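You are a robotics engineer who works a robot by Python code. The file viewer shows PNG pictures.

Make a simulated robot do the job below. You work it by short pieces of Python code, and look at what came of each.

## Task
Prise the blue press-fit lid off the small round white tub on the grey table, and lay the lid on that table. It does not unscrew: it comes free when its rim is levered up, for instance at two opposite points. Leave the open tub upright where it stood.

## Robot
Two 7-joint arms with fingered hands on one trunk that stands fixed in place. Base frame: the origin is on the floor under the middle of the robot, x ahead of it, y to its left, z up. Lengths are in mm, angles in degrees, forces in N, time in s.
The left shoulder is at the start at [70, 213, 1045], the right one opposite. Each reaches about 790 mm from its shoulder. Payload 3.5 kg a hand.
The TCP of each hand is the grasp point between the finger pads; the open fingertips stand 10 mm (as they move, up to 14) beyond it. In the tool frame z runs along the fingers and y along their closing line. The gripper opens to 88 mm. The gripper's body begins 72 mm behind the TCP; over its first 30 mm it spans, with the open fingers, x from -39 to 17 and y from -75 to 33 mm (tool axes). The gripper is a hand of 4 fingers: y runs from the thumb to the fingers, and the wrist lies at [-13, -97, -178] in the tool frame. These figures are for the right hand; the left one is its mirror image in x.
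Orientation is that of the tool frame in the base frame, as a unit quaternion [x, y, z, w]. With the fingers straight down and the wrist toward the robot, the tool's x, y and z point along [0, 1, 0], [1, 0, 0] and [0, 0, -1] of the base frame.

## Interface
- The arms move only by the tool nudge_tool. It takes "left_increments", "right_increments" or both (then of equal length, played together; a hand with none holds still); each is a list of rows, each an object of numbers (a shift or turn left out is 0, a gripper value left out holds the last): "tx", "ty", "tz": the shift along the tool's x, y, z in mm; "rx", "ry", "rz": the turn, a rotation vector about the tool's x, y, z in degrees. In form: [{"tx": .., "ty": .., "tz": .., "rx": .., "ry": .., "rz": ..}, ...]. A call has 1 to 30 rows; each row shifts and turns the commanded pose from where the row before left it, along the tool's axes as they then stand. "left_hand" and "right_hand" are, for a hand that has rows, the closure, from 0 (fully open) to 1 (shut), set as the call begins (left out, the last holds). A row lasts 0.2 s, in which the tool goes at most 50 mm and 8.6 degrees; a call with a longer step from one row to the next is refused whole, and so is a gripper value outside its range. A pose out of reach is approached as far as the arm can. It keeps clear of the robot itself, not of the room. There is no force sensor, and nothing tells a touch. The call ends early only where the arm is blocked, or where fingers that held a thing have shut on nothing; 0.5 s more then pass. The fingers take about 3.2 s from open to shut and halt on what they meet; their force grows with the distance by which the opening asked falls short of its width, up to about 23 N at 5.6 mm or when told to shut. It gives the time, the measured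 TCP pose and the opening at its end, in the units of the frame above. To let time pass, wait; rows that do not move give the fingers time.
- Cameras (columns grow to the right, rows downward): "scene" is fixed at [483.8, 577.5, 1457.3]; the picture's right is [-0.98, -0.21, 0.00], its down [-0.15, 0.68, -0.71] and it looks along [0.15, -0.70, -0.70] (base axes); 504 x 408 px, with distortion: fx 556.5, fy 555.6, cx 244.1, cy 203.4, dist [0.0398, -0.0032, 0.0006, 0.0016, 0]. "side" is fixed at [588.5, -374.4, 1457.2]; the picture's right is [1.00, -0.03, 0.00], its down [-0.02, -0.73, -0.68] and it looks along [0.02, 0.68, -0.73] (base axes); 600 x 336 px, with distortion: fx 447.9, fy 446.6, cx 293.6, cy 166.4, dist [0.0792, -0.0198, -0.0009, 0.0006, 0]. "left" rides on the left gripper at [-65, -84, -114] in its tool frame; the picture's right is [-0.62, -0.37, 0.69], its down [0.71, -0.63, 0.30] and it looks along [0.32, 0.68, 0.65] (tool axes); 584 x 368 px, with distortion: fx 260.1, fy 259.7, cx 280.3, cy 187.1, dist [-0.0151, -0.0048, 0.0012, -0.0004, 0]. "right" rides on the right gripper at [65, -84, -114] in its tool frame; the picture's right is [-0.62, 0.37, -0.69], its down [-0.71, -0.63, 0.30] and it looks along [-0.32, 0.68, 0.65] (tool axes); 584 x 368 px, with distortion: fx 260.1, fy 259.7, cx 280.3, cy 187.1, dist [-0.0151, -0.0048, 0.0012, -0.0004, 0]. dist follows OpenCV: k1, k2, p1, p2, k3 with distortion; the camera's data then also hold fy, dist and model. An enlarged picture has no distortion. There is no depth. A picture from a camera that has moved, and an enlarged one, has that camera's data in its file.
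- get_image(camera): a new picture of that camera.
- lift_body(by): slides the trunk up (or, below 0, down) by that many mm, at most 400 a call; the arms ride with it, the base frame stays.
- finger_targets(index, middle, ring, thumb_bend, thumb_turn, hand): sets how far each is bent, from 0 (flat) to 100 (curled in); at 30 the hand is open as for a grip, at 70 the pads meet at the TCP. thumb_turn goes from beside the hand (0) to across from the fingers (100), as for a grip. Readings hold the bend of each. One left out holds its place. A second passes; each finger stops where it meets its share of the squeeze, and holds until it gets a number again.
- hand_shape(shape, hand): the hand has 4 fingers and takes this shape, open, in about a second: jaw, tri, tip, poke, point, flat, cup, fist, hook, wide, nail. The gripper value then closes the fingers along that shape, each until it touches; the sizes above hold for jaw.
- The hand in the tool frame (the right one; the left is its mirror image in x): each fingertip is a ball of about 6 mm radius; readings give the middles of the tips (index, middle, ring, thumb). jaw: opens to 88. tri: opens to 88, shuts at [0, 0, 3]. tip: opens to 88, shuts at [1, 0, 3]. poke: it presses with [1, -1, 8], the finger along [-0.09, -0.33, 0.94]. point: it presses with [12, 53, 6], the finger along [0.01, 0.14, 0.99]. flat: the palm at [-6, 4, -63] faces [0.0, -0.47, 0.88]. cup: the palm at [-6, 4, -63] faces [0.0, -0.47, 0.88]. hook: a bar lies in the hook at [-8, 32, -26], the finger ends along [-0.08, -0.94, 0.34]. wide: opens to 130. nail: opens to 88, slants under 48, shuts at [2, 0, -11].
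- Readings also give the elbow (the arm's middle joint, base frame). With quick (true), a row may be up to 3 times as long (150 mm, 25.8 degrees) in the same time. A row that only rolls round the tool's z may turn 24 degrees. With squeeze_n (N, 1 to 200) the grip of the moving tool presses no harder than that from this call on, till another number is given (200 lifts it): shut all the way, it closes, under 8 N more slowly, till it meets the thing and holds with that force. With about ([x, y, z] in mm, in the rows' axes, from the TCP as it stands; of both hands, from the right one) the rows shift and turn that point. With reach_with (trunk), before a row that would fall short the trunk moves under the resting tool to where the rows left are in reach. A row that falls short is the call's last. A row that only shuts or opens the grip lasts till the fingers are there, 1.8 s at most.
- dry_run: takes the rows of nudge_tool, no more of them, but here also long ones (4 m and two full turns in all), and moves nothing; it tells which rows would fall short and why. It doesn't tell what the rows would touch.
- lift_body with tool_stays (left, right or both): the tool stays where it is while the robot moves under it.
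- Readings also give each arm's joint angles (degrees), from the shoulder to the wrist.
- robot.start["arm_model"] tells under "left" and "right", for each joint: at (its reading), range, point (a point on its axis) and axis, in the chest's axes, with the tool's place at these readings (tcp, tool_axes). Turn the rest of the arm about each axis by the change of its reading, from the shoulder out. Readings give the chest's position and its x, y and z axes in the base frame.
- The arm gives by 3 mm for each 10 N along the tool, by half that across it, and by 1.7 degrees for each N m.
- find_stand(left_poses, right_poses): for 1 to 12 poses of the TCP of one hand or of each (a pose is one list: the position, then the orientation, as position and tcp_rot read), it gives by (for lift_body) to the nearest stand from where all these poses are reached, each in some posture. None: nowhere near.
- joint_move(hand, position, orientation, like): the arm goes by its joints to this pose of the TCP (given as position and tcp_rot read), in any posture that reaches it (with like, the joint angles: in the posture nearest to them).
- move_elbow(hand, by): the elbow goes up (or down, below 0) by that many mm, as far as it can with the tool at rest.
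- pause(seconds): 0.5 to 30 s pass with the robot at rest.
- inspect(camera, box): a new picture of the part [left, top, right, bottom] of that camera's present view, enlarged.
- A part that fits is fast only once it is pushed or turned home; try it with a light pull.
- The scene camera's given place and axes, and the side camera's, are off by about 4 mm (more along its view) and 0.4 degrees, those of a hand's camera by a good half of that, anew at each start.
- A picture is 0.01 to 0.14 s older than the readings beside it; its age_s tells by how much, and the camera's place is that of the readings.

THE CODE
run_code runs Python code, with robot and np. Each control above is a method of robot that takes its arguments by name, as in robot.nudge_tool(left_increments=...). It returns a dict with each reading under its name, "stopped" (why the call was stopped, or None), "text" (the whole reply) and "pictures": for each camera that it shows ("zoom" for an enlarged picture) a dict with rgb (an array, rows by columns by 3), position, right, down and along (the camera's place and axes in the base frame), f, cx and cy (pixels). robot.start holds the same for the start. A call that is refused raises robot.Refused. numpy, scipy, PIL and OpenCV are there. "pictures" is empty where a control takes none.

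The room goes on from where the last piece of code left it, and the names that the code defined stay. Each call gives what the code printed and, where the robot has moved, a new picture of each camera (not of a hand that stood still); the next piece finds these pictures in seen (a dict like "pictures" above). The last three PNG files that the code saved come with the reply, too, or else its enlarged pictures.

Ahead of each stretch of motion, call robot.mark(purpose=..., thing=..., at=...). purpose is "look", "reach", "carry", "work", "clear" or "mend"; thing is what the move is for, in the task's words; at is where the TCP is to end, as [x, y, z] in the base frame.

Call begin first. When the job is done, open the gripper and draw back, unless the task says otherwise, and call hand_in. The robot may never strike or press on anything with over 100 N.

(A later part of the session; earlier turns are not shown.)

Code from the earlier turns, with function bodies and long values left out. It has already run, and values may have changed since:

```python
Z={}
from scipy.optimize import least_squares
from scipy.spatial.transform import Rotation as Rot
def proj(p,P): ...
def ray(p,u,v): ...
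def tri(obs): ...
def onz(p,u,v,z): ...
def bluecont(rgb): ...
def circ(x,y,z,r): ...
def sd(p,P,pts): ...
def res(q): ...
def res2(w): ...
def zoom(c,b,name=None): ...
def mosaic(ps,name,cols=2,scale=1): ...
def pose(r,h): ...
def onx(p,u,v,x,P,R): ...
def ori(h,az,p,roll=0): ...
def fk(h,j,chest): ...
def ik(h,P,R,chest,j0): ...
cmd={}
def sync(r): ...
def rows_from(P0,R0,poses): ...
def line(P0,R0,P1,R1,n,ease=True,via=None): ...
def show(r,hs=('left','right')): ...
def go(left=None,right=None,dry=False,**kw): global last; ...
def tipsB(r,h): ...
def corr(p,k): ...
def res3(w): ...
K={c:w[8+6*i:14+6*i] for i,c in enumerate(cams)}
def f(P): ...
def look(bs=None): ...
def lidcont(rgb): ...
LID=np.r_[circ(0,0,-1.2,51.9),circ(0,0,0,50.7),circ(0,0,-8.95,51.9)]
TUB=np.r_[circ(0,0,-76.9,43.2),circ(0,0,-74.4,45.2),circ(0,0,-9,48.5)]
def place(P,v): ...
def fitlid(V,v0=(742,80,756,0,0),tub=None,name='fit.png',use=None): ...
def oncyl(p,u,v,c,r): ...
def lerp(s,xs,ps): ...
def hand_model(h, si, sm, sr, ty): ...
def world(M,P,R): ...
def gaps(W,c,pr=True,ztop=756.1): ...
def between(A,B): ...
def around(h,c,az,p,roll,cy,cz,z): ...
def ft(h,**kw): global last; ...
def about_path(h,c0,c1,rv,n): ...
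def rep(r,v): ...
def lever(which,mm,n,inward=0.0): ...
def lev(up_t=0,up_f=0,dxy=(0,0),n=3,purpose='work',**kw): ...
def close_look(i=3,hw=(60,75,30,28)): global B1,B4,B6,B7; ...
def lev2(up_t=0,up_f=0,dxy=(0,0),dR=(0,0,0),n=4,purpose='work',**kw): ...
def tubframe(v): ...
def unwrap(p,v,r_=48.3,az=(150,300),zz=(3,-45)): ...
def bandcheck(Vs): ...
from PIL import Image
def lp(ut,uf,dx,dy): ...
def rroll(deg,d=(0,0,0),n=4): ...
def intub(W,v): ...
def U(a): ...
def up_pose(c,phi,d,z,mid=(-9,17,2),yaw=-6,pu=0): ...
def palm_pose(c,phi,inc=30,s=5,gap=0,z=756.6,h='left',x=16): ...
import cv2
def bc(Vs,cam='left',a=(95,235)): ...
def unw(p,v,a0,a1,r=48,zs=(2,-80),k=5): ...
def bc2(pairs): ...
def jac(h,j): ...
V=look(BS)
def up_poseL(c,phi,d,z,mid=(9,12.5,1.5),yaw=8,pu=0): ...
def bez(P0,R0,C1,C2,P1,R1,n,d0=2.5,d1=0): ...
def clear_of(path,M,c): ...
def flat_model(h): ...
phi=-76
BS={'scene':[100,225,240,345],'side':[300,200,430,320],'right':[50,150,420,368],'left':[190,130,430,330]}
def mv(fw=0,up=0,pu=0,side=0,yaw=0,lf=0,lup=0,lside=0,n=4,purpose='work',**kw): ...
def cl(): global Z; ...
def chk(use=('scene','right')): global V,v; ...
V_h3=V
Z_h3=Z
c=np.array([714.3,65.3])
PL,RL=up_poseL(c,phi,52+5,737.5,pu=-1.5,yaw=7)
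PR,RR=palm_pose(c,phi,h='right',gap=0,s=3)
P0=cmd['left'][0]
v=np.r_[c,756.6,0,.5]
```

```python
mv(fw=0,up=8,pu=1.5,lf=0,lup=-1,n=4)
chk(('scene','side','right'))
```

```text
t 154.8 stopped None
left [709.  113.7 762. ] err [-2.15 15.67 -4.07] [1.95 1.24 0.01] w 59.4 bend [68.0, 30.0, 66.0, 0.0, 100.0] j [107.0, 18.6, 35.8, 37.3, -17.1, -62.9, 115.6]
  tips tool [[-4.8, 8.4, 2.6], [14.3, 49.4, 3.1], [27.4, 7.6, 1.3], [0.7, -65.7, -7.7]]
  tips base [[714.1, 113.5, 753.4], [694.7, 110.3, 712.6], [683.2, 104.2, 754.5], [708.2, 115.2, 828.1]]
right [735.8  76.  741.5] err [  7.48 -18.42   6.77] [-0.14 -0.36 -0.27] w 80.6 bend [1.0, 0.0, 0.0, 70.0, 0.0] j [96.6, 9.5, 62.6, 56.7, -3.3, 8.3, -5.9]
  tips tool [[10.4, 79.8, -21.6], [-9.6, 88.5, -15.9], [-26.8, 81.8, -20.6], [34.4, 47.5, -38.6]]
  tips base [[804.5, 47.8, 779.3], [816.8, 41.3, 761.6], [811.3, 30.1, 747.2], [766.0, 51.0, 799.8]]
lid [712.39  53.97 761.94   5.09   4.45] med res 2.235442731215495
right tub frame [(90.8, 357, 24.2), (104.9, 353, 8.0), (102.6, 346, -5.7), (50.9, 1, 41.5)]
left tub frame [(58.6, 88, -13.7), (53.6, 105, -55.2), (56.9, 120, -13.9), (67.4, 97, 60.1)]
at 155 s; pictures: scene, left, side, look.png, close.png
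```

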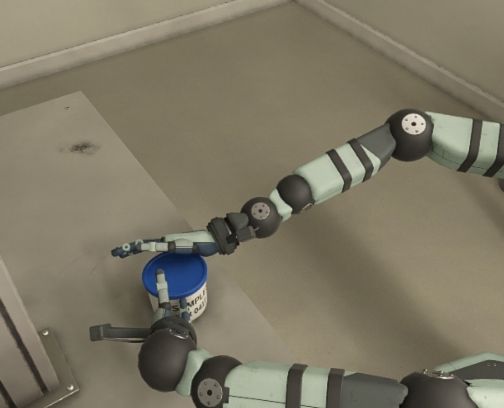

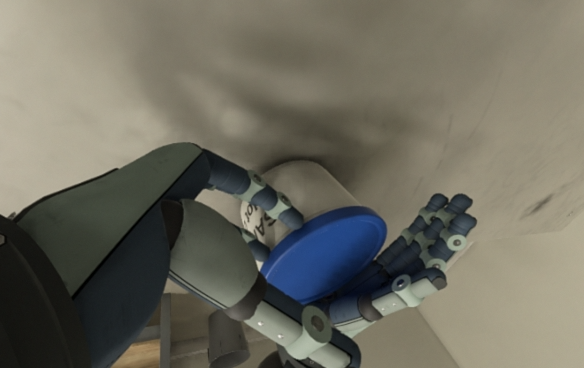

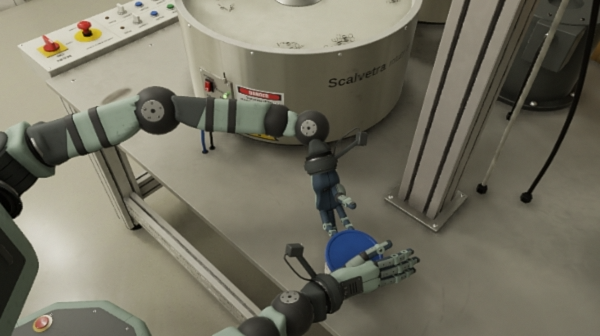

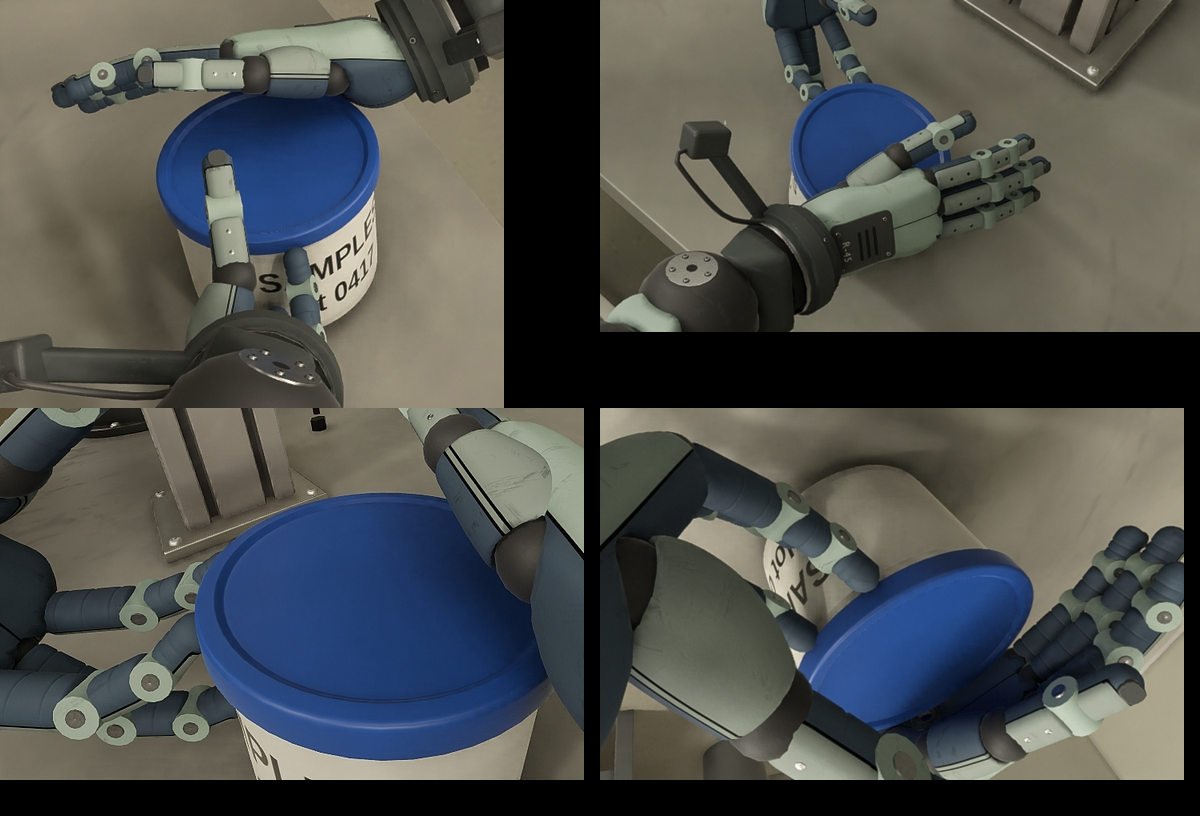

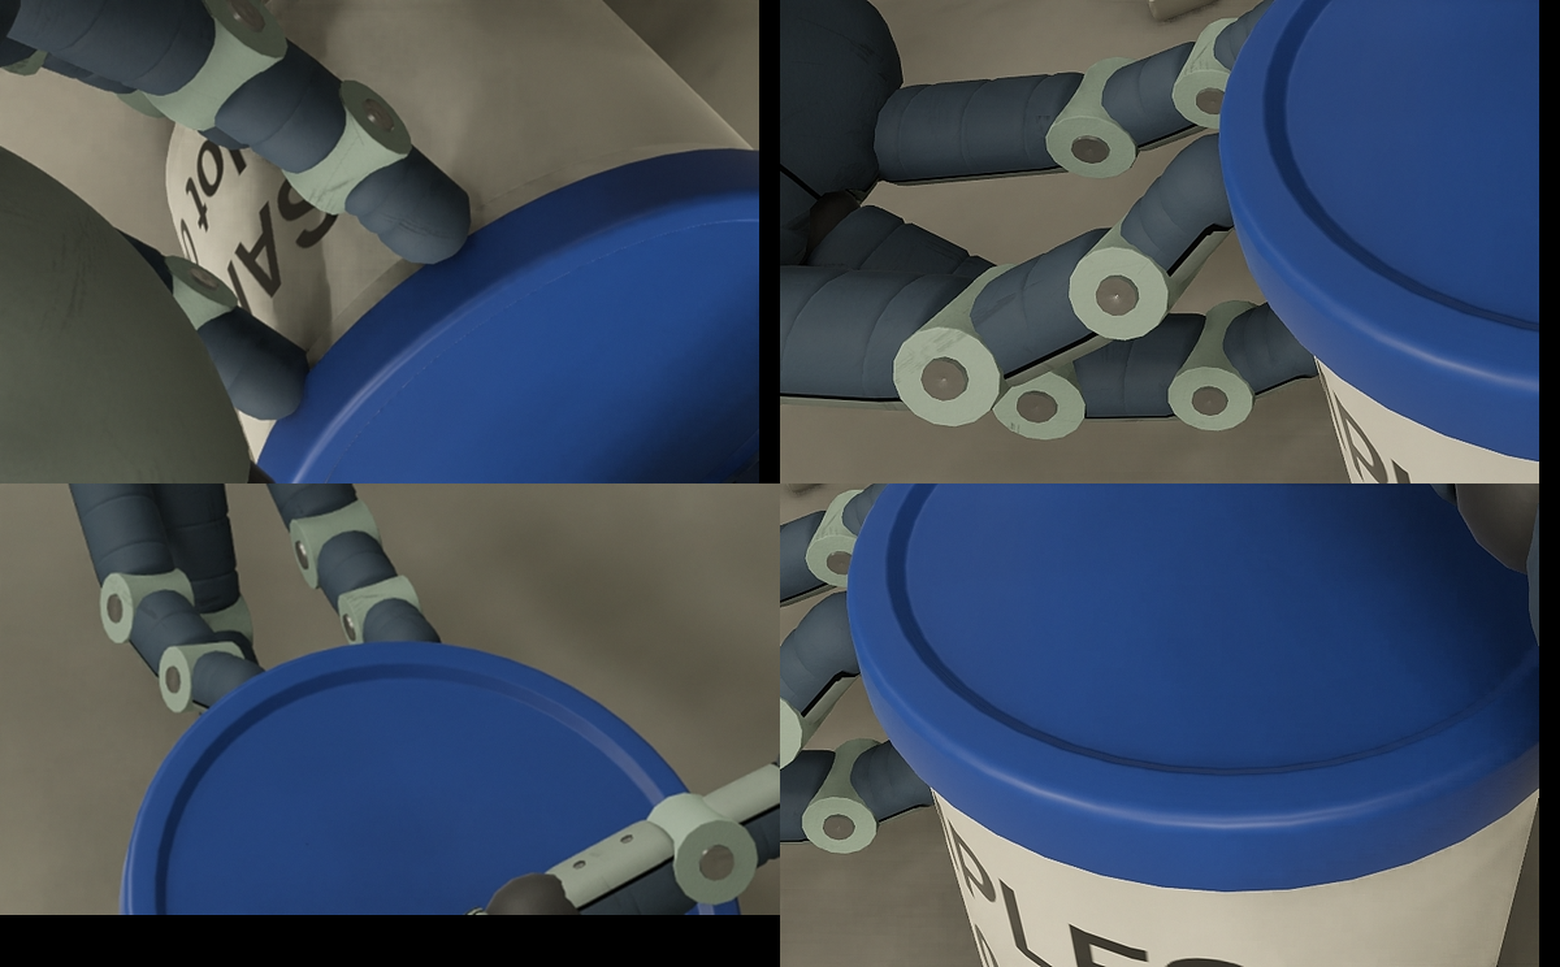

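```python
def bc3(pairs):
    out=[]
    for V_,Z_,v0 in pairs:
        v_=fitlid(V_,v0=v0,use=['scene','side'],name=None)
        vl=fitlid(V_,v0=v_,use=['left'],name=None)
        if np.linalg.norm(vl[:3]-v_[:3])>9: vl=v_-[0,0,3,0,0]
        p=corr(Z_[0],K['left'])
        im=unw(p,vl,50,125,zs=(2,-45),k=12)
        out.append(np.clip((im.astype(float)-30)*2.2,0,255).astype(np.uint8))
        X=place(np.array([51.9*U(70)+[0,0,-9.]]),vl)[0];d=Rot.from_rotvec(np.radians([vl[3],vl[4],0])).inv().apply(p['position']-X)
        print('hidden by the overhang',3.6*d[2]/(d@U(70)))
    Image.fromarray(np.hstack(out)).save('band.png');return v_
v=bc3([(V_h3,Z_h3,np.array([718,60,756,0,0.])),(V,Z,v)]);tubframe(v)
```

```text
lid [719.04  59.02 752.7    5.62   0.99] med res 2.147138901437436
lid [719.47  44.76 745.98  -2.72  -2.16] med res 1.5040351712449298
hidden by the overhang 2.3039523991953814
lid [711.6   55.49 759.6    6.24   4.27] med res 0.8715819903430198
lid [711.42  54.81 758.84   5.59   3.4 ] med res 0.8026538200361735
hidden by the overhang 2.444218697442011
right tub frame [(91.5, 357, 26.5), (105.7, 353, 10.5), (103.5, 345, -3.0), (51.6, 0, 43.9)]
left tub frame [(57.1, 87, -12.3), (51.1, 105, -53.7), (55.3, 120, -12.2), (67.2, 97, 61.3)]
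at 155 s; pictures: band.png
```

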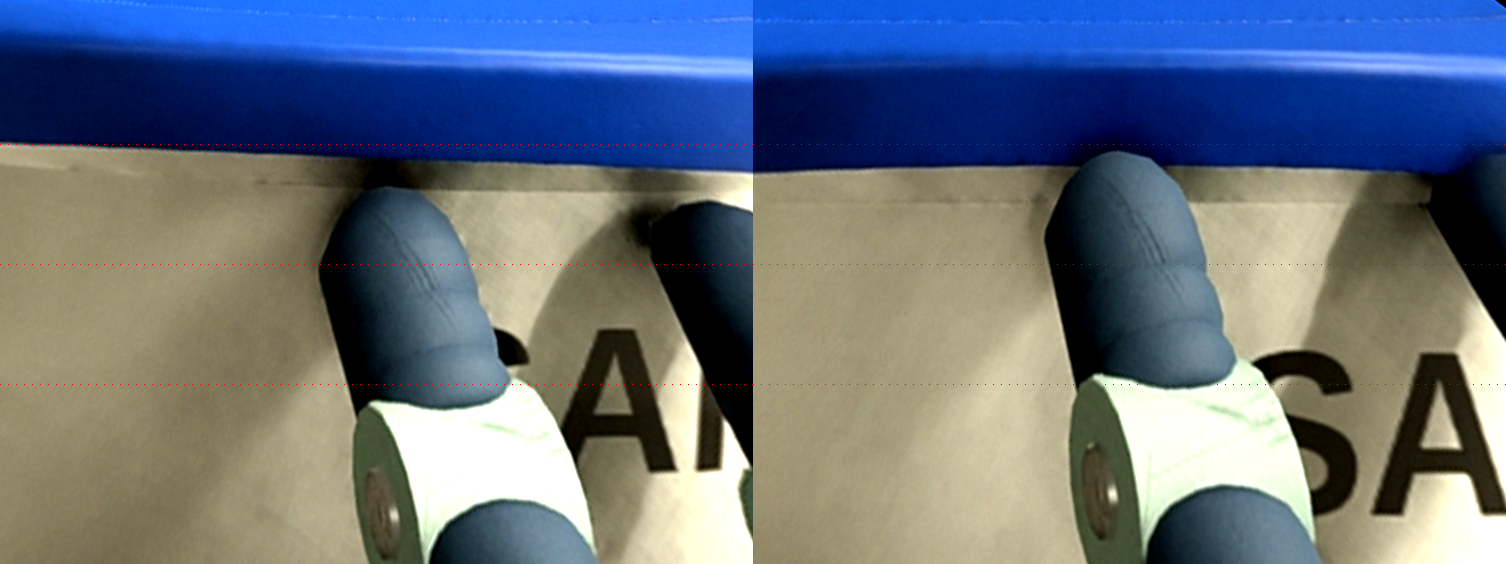

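```python
ft('left',middle=24)
chk(('scene','side'));v=bc3([(V,Z,v)])
```

```text
t 156.1 stopped None
left [711.3 105.4 771.8] err [0.15 7.37 5.73] [ 0.31 -0.27  0.21] w 56.2 bend [71.0, 21.0, 72.0, 0.0, 100.0] j [107.2, 18.5, 36.7, 37.9, -17.6, -61.0, 116.0]
  tips tool [[-4.4, 5.2, 2.0], [8.7, 62.7, 0.4], [24.8, 0.2, -1.2], [0.7, -65.7, -7.7]]
  tips base [[716.1, 105.3, 766.5], [702.6, 105.7, 709.1], [687.5, 98.4, 771.4], [708.7, 108.8, 837.8]]
right [730.6  85.3 739.2] err [ 2.28 -9.12  4.47] [-0.22 -0.19 -0.19] w 80.6 bend [1.0, 0.0, 0.0, 70.0, 0.0] j [96.4, 8.7, 62.7, 57.4, -2.9, 9.7, -5.8]
  tips tool [[10.4, 79.8, -21.6], [-9.6, 88.5, -15.9], [-26.8, 81.8, -20.6], [34.4, 47.5, -38.6]]
  tips base [[799.4, 57.2, 776.9], [811.7, 50.7, 759.2], [806.1, 39.5, 744.8], [761.0, 60.4, 797.4]]
lid [706.1   52.21 757.28  52.52  29.3 ] med res 2.2282186589733577
right tub frame [(84.3, 26, 44.8), (95.1, 14, 46.0), (91.1, 2, 45.0), (57.8, 54, 36.7)]
left tub frame [(44.8, 69, -31.5), (28.5, 351, -66.2), (37.5, 110, -35.7), (98.4, 101, -1.4)]
lid [706.1   52.21 757.28  52.52  29.3 ] med res 2.2282187425425923
lid [710.32   3.57 737.05  33.84   7.93] med res 0.4358884139230775
hidden by the overhang -1.5024884975634678
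at 156 s; pictures: scene, right, left, side, look.png, close.png, band.png
```

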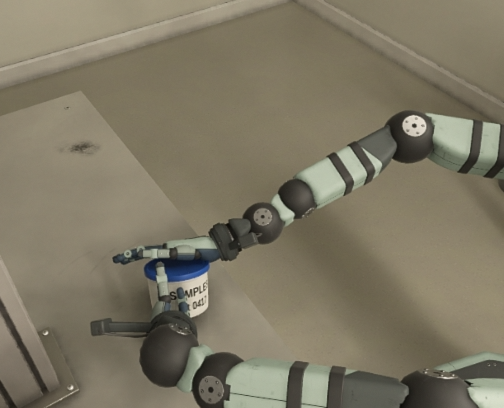

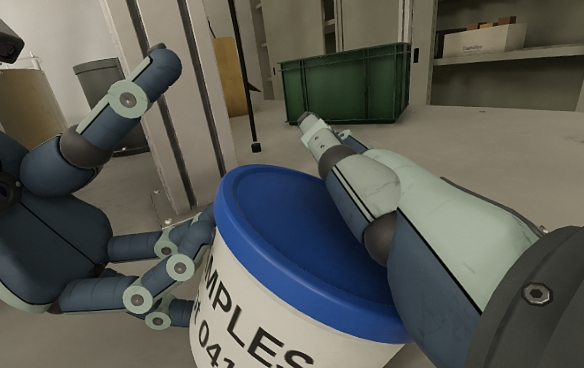

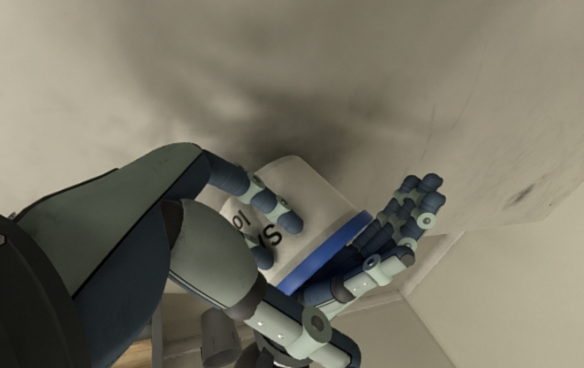

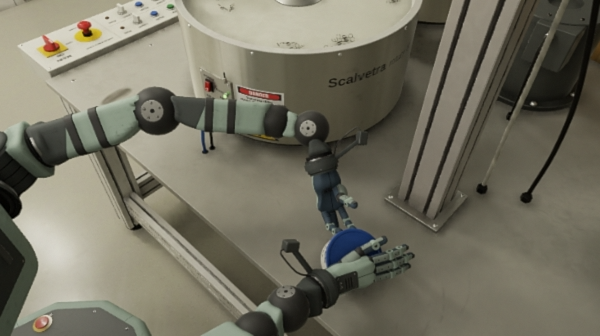

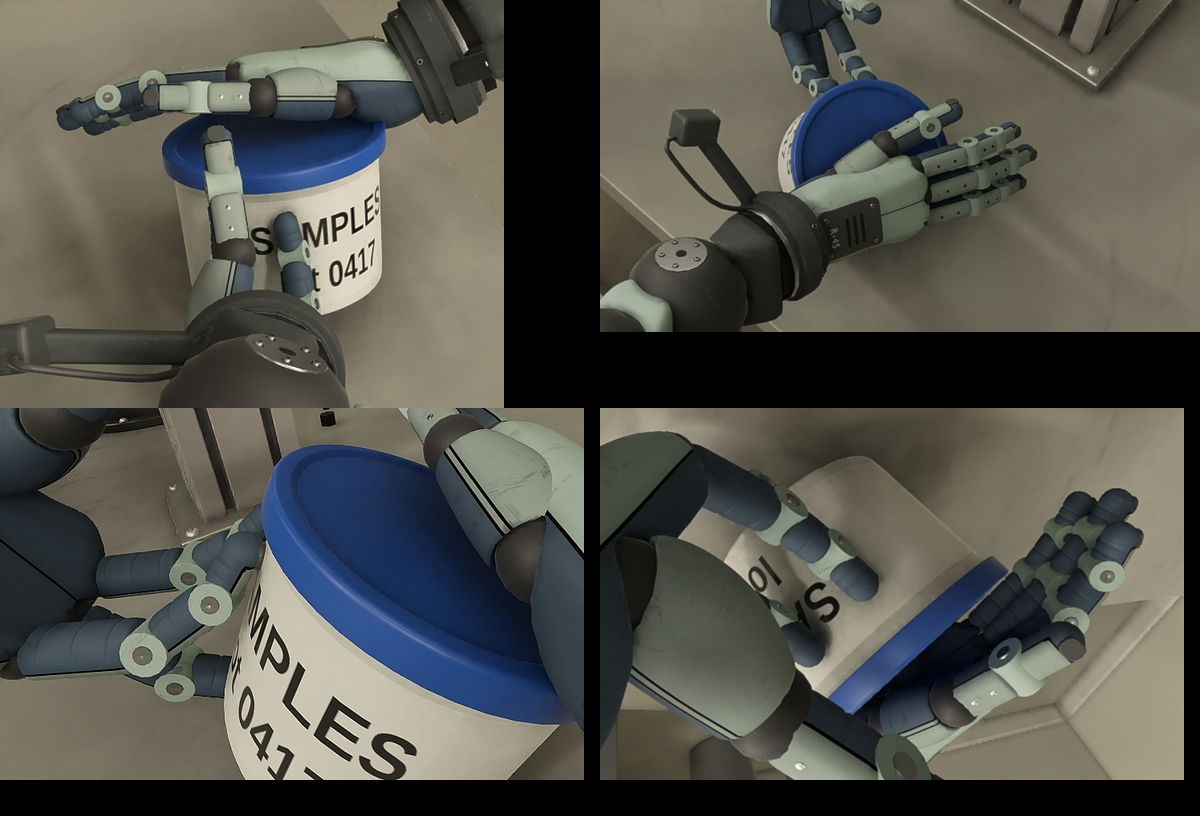

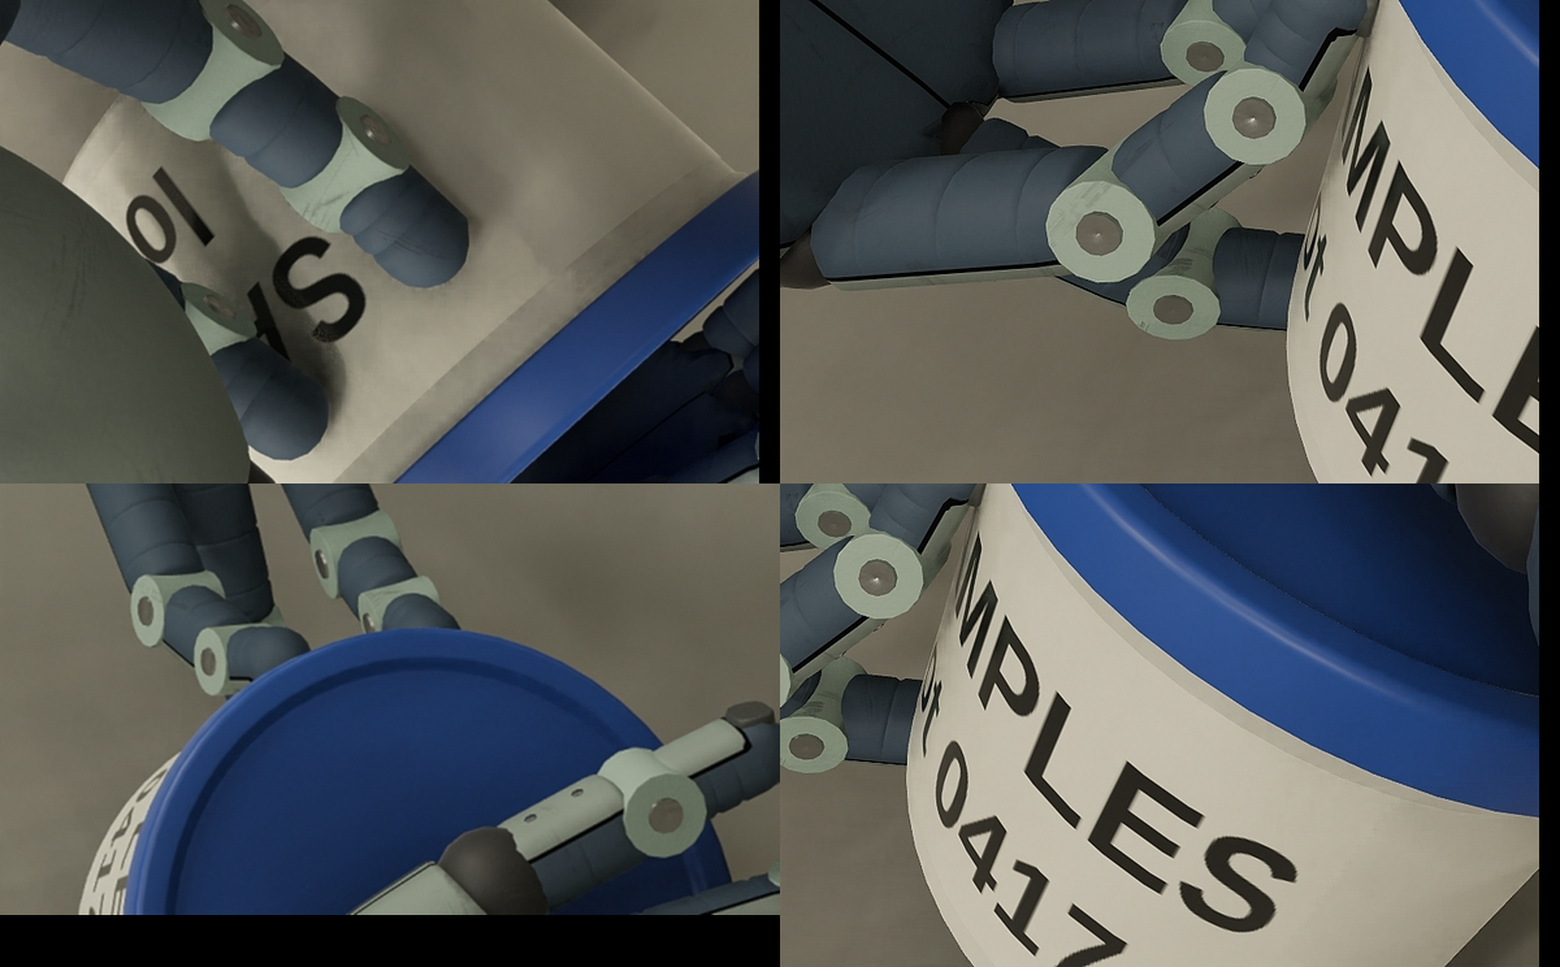

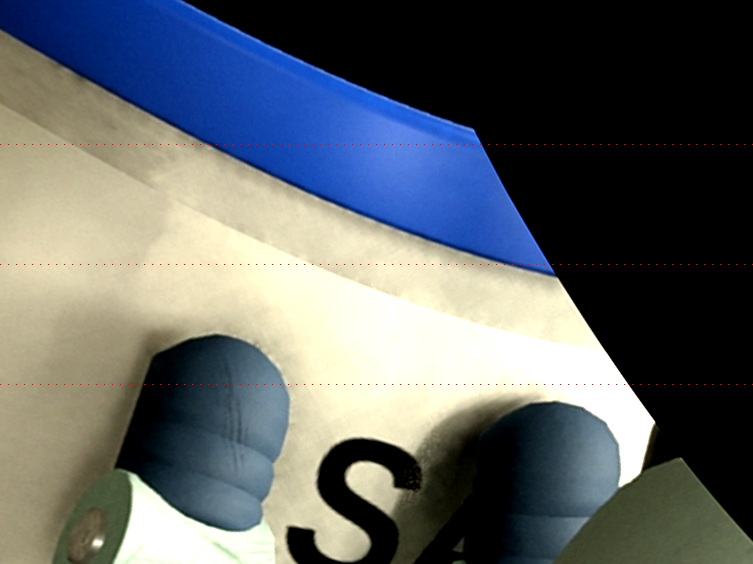

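```python
V['right']=zoom('right',[150,130,450,368])
v0=np.array([706,45,768,28,8.])
for use in(['right'],['scene','right'],['scene','side','right']):
    v=fitlid(V,v0=v0,use=use,name='fit.png')
tubframe(v)
Rv=Rot.from_rotvec(np.radians([v[3],v[4],0]));ax=Rv.apply([0,0,1]);print(ax,np.degrees(np.arccos(ax[2])),np.degrees(np.arctan2(ax[1],ax[0])))
foot=place(np.array([np.r_[44*U(a)[:2],-75.5] for a in range(0,360,5)]),v);print(foot[foot[:,2].argmin()],foot[foot[:,2].argmax()])
top=place(np.array([np.r_[51.9*U(a)[:2],0] for a in range(0,360,5)]),v);print(top[top[:,2].argmin()],top[top[:,2].argmax()])
```

```text
lid [723.51  59.36 747.43  36.79  19.12] med res 8.549602000368731
lid [714.67  55.74 759.77  37.82  17.76] med res 6.4474808477776815
lid [714.38  54.01 757.66  37.42  18.44] med res 5.195293380231636
right tub frame [(79.1, 16, 36.8), (92.4, 5, 31.0), (90.3, 353, 25.3), (47.4, 45, 39.3)]
left tub frame [(46.4, 85, -23.5), (13.4, 55, -70.6), (48.1, 122, -23.9), (93.8, 104, 25.7)]
[ 0.29 -0.6   0.75] 41.71589750946866 -63.76166031915929
[705.84  69.21 672.03] [678.51 128.95 730.58]
[730.5   18.78 723.13] [698.27  89.25 792.19]
at 156 s; pictures: fit.png
```

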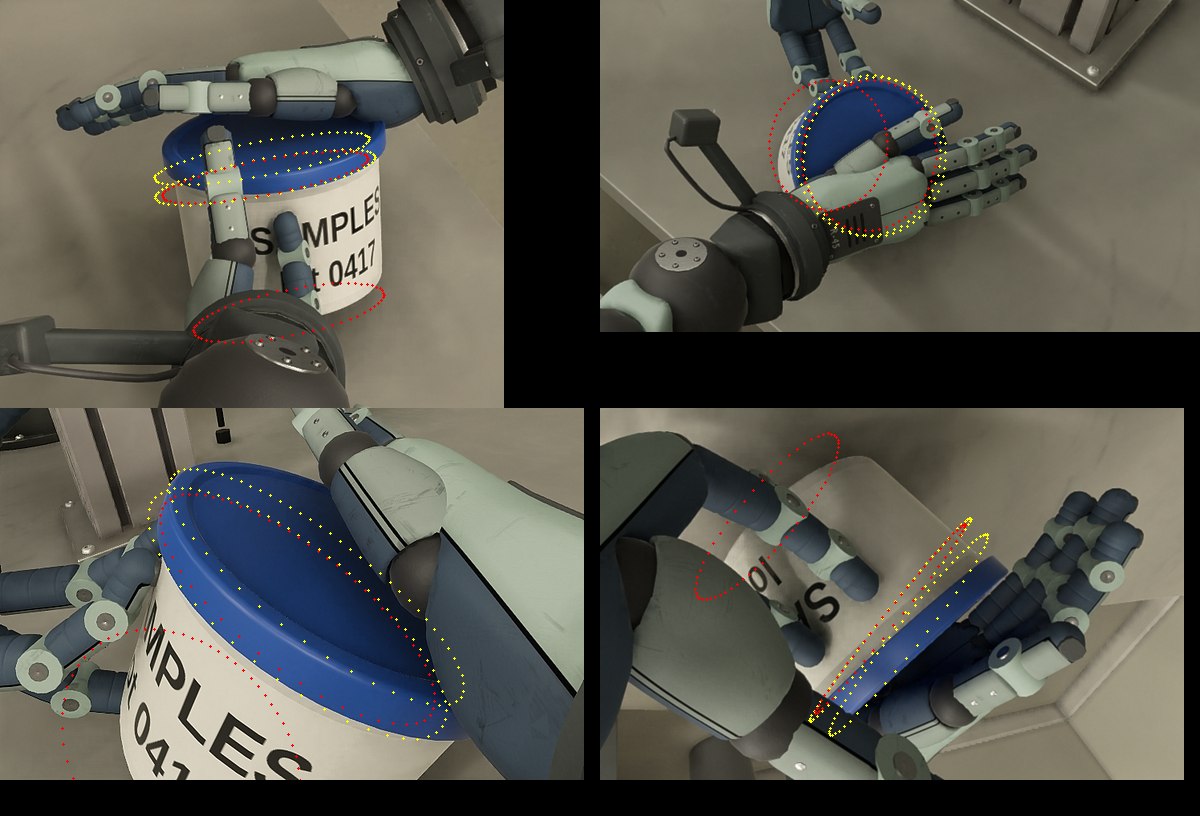

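```python
def lidcont2(rgb):
    # outline points of the lid whose outside neighbour is table or tub (warm grey), not a hand
    pts=lidcont(rgb);f=cv2.GaussianBlur(rgb,(3,3),0).astype(int)
    warm=((f[...,0]>=f[...,1]-1)&(f[...,0]>f[...,2]+4)&(f[...,0]>50)).astype(np.float32)
    w=cv2.blur(warm,(9,9));return pts[w[pts[:,1].astype(int),pts[:,0].astype(int)]>0.25]
def fitlid(V,v0=(742,80,756,0,0),tub=None,name='fit.png',use=None):
    cs={c:lidcont2(V[c]['rgb'])[::4] for c in (use or V)};pc={c:corr(V[c],K[c]) for c in V}
    f=lambda v:np.concatenate([sd(pc[c],place(LID,v),cs[c])+0.5 for c in cs if len(cs[c])])
    s=least_squares(f,np.array(v0,float),loss='soft_l1');s=least_squares(f,s.x,loss='cauchy',f_scale=1.0)
    print('lid',s.x,'med res',np.median(np.abs(s.fun)).round(2),[len(x) for x in cs.values()])
    ims=[]
    for c in V:
        im=V[c]['rgb'].copy()
        for P,col in((place(LID[180:],s.x),(255,255,0)),(place(TUB[180:],s.x if tub is None else tub),(255,0,0))):
            for u in proj(pc[c],P[::3]): cv2.circle(im,tuple(int(round(x)) for x in u),1,col,-1)
        ims.append({'rgb':im})
    if name: mosaic(ims,name)
    return s.x
for use in(['right'],['scene','side'],['scene','side','right','left']):
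    v=fitlid(V,v0=v0,use=use,name='fit.png')
tubframe(v)
def tubinfo(v):
    ax=Rot.from_rotvec(np.radians([v[3],v[4],0])).apply([0,0,1]);print('tilt',np.degrees(np.arccos(ax[2])).round(1),'toward',np.degrees(np.arctan2(ax[1],ax[0])).round())
    foot=place(np.array([np.r_[44*U(a)[:2],-75.5] for a in range(0,360,5)]),v);print('foot',foot[foot[:,2].argmin()],foot[foot[:,2].argmax()])
    top=place(np.array([np.r_[51.9*U(a)[:2],0] for a in range(0,360,5)]),v);print('top',top[top[:,2].argmin()],top[top[:,2].argmax()])
tubinfo(v)
```

```text
lid [710.63  44.4  766.46  28.59   9.77] med res 0.1 [28]
lid [710.03  45.7  767.49  27.86  10.17] med res 0.05 [10, 1]
lid [711.87  45.13 765.43  29.06   9.23] med res 0.24 [10, 1, 28, 1]
right tub frame [(87.5, 13, 16.7), (100.0, 3, 6.4), (96.7, 353, -1.4), (54.1, 35, 27.3)]
left tub frame [(53.6, 83, -27.5), (25.4, 87, -79.2), (53.7, 115, -24.1), (91.2, 97, 31.2)]
tilt 30.5 toward -72.0
foot [713.49  46.09 678.07] [687.07 117.19 722.68]
top [727.45   3.19 739.12] [696.29  87.07 791.74]
at 156 s; pictures: fit.png
```

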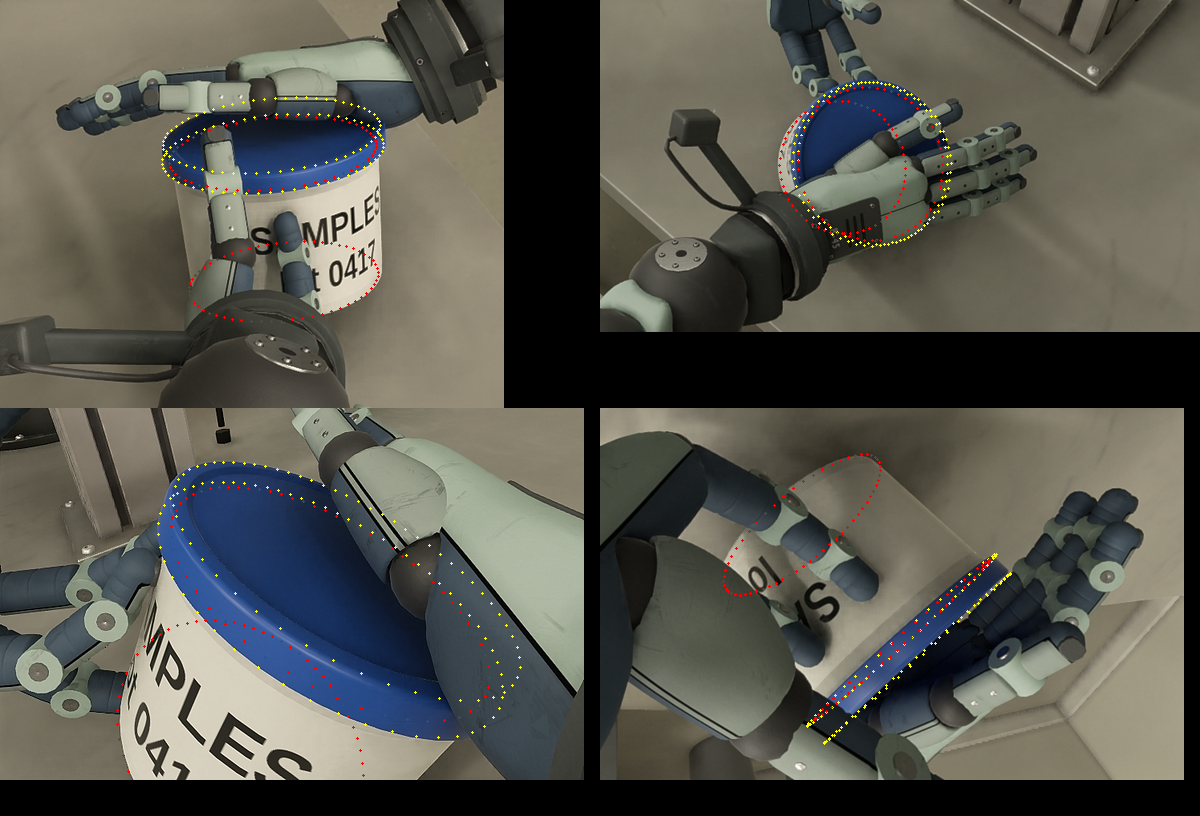

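```python
P0,R0=cmd['left'];pl=line(P0,R0,P0-57*U(-74)+[0,0,-12.5],R0,12,ease=False,via=P0-24*U(-74)+[0,0,-12.5])
P0,R0=cmd['right'];pr=line(P0,R0,P0+10*U(phi)+[0,0,6],R0,4,ease=False);pr+=pr[-1:]*8
robot.mark(purpose='mend',thing='white tub',at=pl[-1][0].tolist())
go(pl,pr)
BS['scene']=[110,235,250,355];BS['side']=[290,185,420,305]
v=np.array([700,88,756.6,0,0]);V=look(BS);v=fitlid(V,v0=v,use=['scene','side'],name=None);tubframe(v)
```

```text
t 158.8 stopped None
left [695.7 155.1 755. ] err [0.26 2.27 1.43] [ 0.13 -0.13  0.05] w 59.5 bend [68.0, 24.0, 70.0, 0.0, 100.0] j [109.3, 25.6, 33.7, 44.8, -19.9, -60.6, 112.8]
  tips tool [[-4.7, 8.3, 3.8], [1.2, 56.6, 4.2], [24.6, 3.6, 1.7], [0.7, -65.7, -7.7]]
  tips base [[701.3, 153.5, 746.5], [695.3, 153.7, 698.3], [673.0, 145.7, 751.2], [693.3, 158.7, 821.0]]
right [729.5  83.6 740.4] err [-1.24 -1.11 -0.33] [ 0.   -0.08 -0.08] w 80.6 bend [1.0, 0.0, 0.0, 70.0, 0.0] j [96.8, 9.2, 62.7, 57.8, -3.0, 9.3, -5.5]
  tips tool [[10.4, 79.8, -21.6], [-9.6, 88.5, -15.9], [-26.8, 81.8, -20.6], [34.4, 47.5, -38.6]]
  tips base [[798.4, 55.5, 777.8], [810.7, 49.1, 760.1], [805.1, 37.9, 745.7], [760.0, 58.6, 798.4]]
lid [697.23  68.68 749.47  51.46  10.58] med res 1.61 [16, 1]
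right tub frame [(96.8, 13, 43.0), (108.9, 2, 39.0), (105.6, 352, 38.0), (64.9, 34, 47.3)]
left tub frame [(52.0, 78, -67.1), (17.8, 47, -97.7), (51.0, 111, -62.5), (111.8, 94, -27.0)]
at 159 s; pictures: scene, left, side, look.png
```

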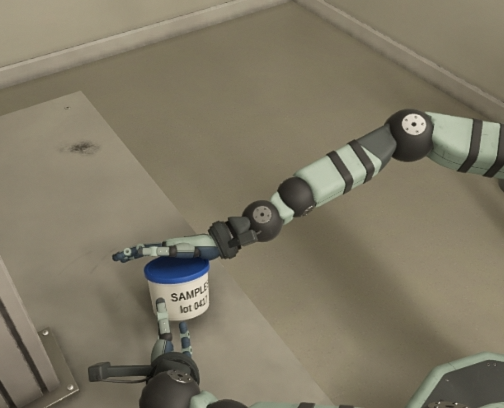

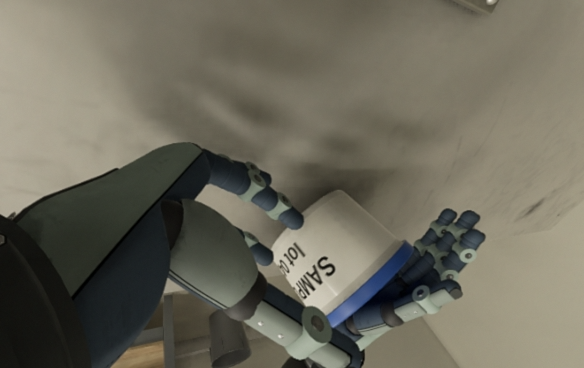

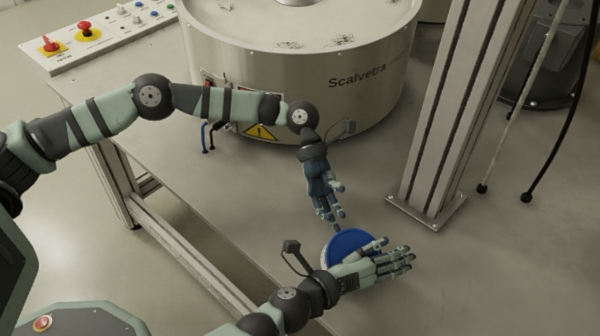

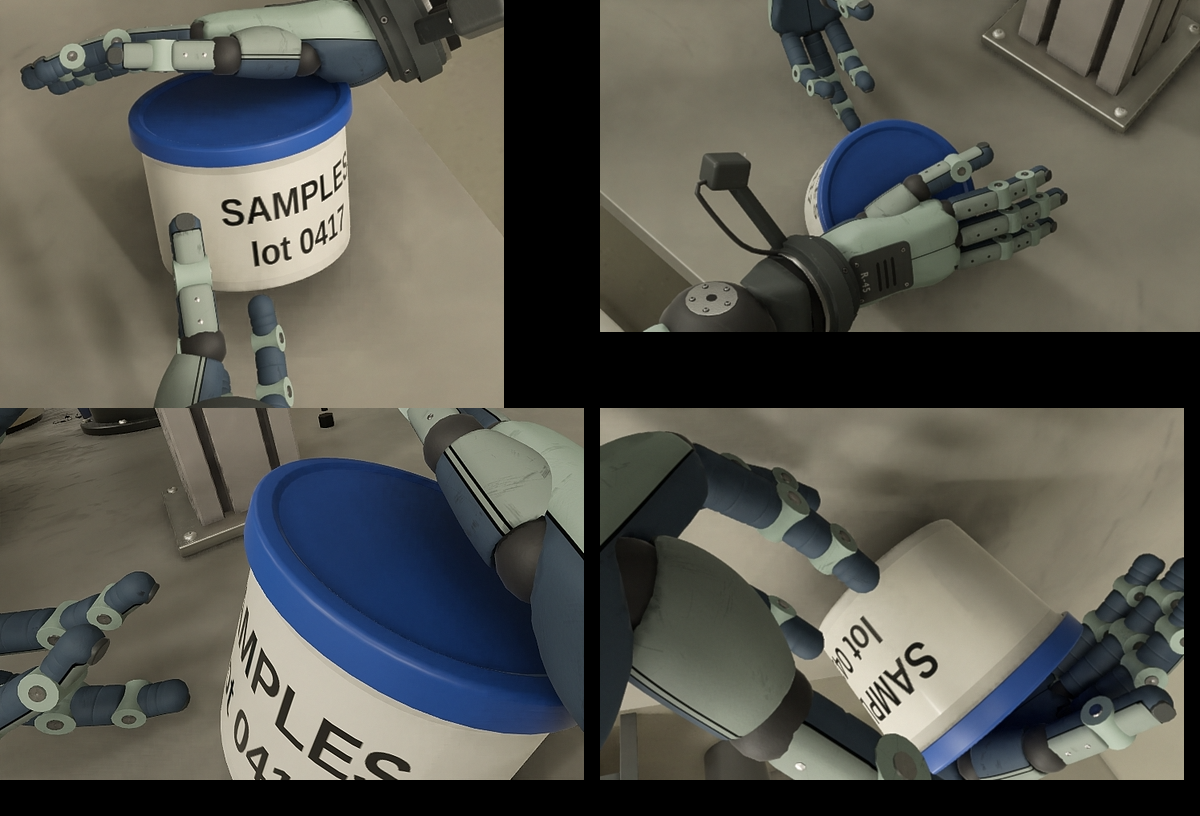

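```python
V['right']=zoom('right',[150,130,450,368])
def lidcont2(rgb):
    pts=lidcont(rgb);f=cv2.GaussianBlur(rgb,(3,3),0).astype(int)
    warm=((f[...,0]>=f[...,1]-2)&(f[...,0]>f[...,2]+4)&(f[...,0]>50)).astype(np.uint8)
    w=cv2.dilate(warm,np.ones((11,11),np.uint8));return pts[w[pts[:,1].astype(int),pts[:,0].astype(int)]>0]
v=fitlid(V,v0=np.array([711,45,766,29,9.]),use=['scene','side','right'],name='fit.png');tubinfo(v)
```

```text
lid [711.07  44.98 766.94  26.02   9.8 ] med res 0.55 [83, 61, 143]
tilt 27.8 toward -69.0
foot [711.91  41.35 679.63] [685.39 114.53 720.68]
top [726.7    1.82 742.73] [695.43  88.14 791.15]
at 159 s; pictures: fit.png
```

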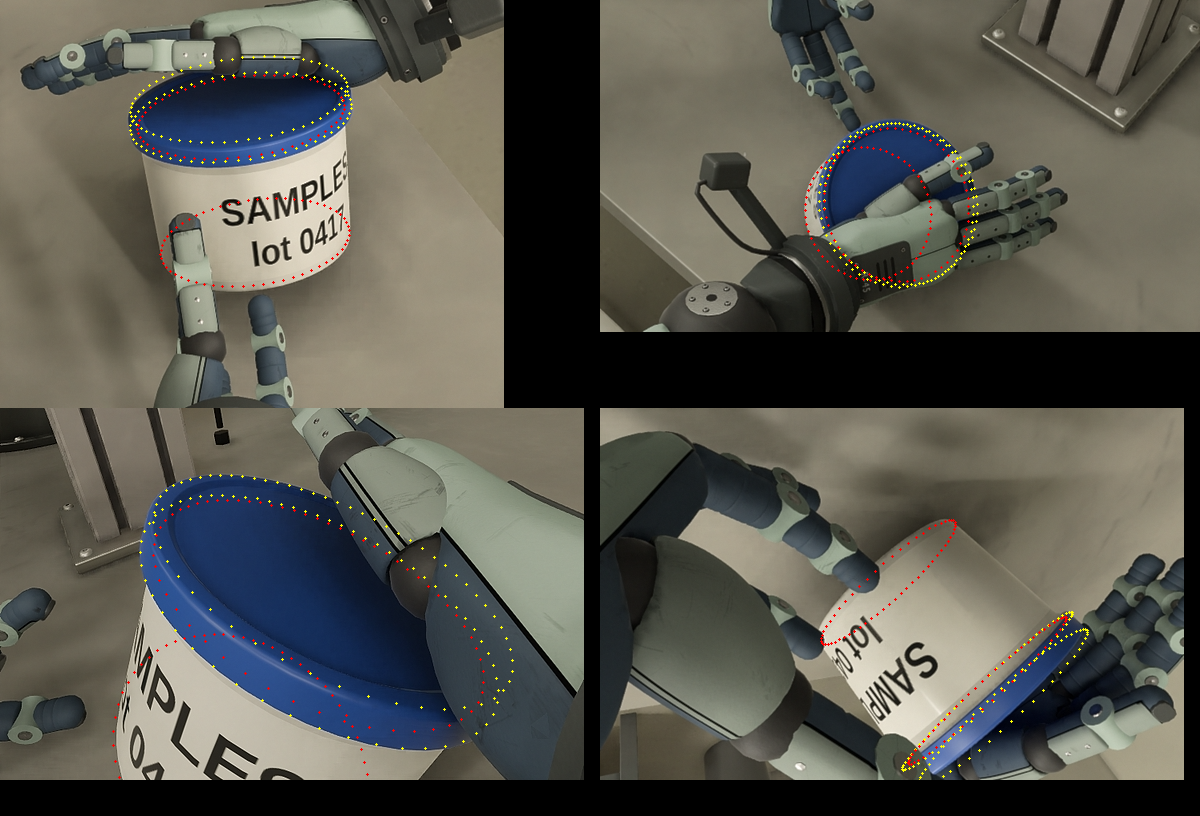

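```python
c=np.array([696.3,82.4])
P0,R0=cmd['left'];P1=P0+42*U(-72)+[-5,-1.5,6];P2=P1-42*U(-70)+[0,0,-6.5]
pl=line(P0,R0,P1,R0,5)+[(P1,R0)]*2+line(P1,R0,P2,R0,10,ease=False,via=P1-18*U(-70)+[0,0,-6.5])
P0,R0=cmd['right'];PR,RR=around('right',c,85,16,4,0,58,748)
pr=[cmd['right']]*4+bez(P0,R0,P0+[0,-5,35],PR+[10,10,25],PR,RR,13,3,0)
robot.mark(purpose='mend',thing='white tub',at=P2.tolist())
go(pl,pr)
v=np.r_[c,756.6,0,0];BS['right']=[130,105,400,368];V=look(BS);v=fitlid(V,v0=v,use=['scene','side'],name=None);tubframe(v)
```

```text
t 162.7 stopped None
left [688.9 151.9 754.1] err [-0.15  1.05  1.03] [ 0.11 -0.06  0.13] w 59.5 bend [68.0, 24.0, 70.0, 0.0, 100.0] j [111.3, 25.5, 28.9, 48.3, -26.2, -57.4, 117.5]
  tips tool [[-4.7, 8.3, 3.8], [1.2, 56.6, 4.2], [24.6, 3.6, 1.7], [0.7, -65.7, -7.7]]
  tips base [[694.5, 150.3, 745.6], [688.4, 150.5, 697.4], [666.2, 142.4, 750.3], [686.6, 155.5, 820.1]]
right [690.5  23.8 748.1] err [-0.74 -0.82  0.1 ] [-0.18  0.06 -0.01] w 80.6 bend [1.0, 0.0, 0.0, 70.0, 0.0] j [95.1, 25.4, 66.8, 71.2, -8.4, -1.5, -2.4]
  tips tool [[10.4, 79.8, -21.6], [-9.6, 88.5, -15.9], [-26.8, 81.8, -20.6], [34.4, 47.5, -38.6]]
  tips base [[767.2, -0.8, 769.6], [777.2, -1.8, 749.4], [770.8, -10.6, 733.8], [732.3, -7.4, 795.1]]
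lid [697.5   61.87 756.32   0.03   1.1 ] med res 0.42 [145, 99]
right tub frame [(93.6, 318, 14.0), (102.1, 321, -6.0), (103.2, 315, -21.7), (77.4, 296, 39.1)]
left tub frame [(88.5, 92, -10.8), (89.0, 95, -59.1), (86.4, 111, -6.4), (94.4, 97, 63.6)]
at 163 s; pictures: scene, right, left, side, look.png
```

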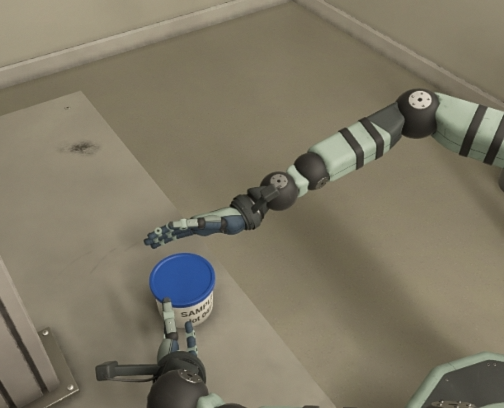

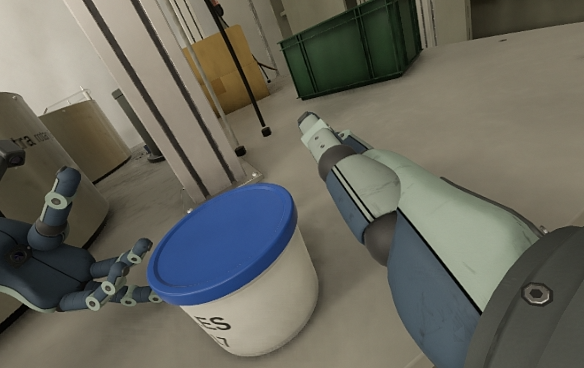

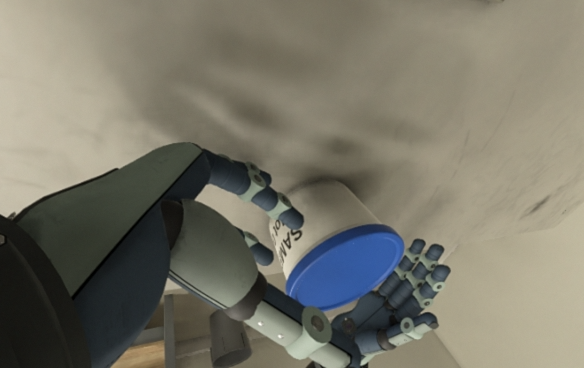

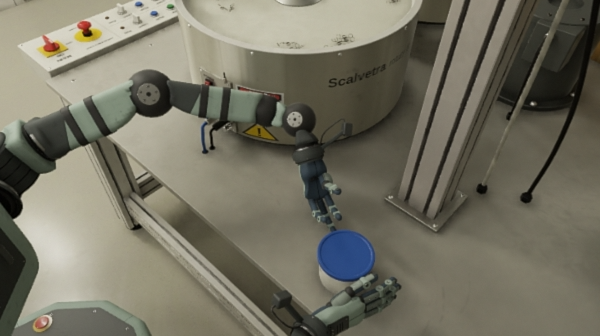

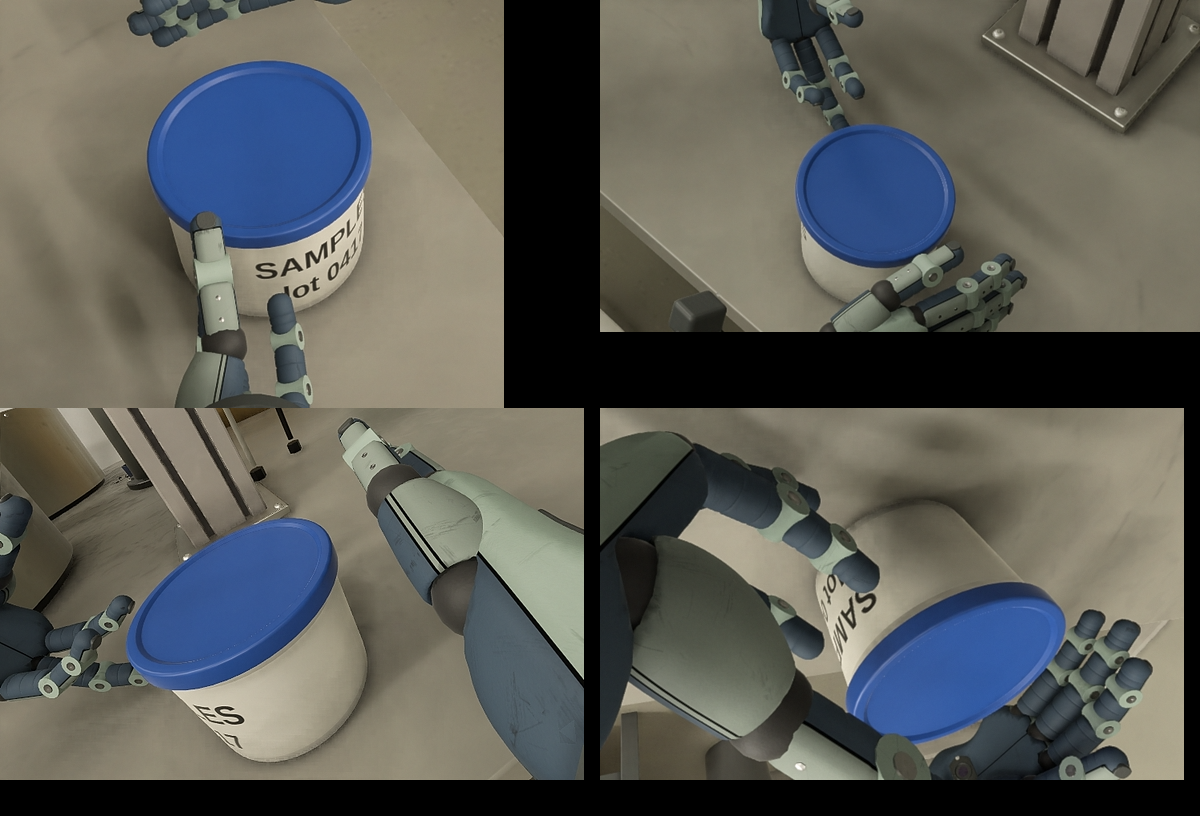

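```python
Zs=[zoom('right',[140,240,250,330]),zoom('right',[225,175,325,290]),zoom('left',[280,215,350,300]),zoom('left',[335,195,410,260])]
mosaic([{'rgb':np.clip((z['rgb'].astype(float)-20)*1.6,0,255).astype(np.uint8)} for z in Zs],'z.png',scale=1.4)
```

```text
at 163 s; pictures: z.png
```

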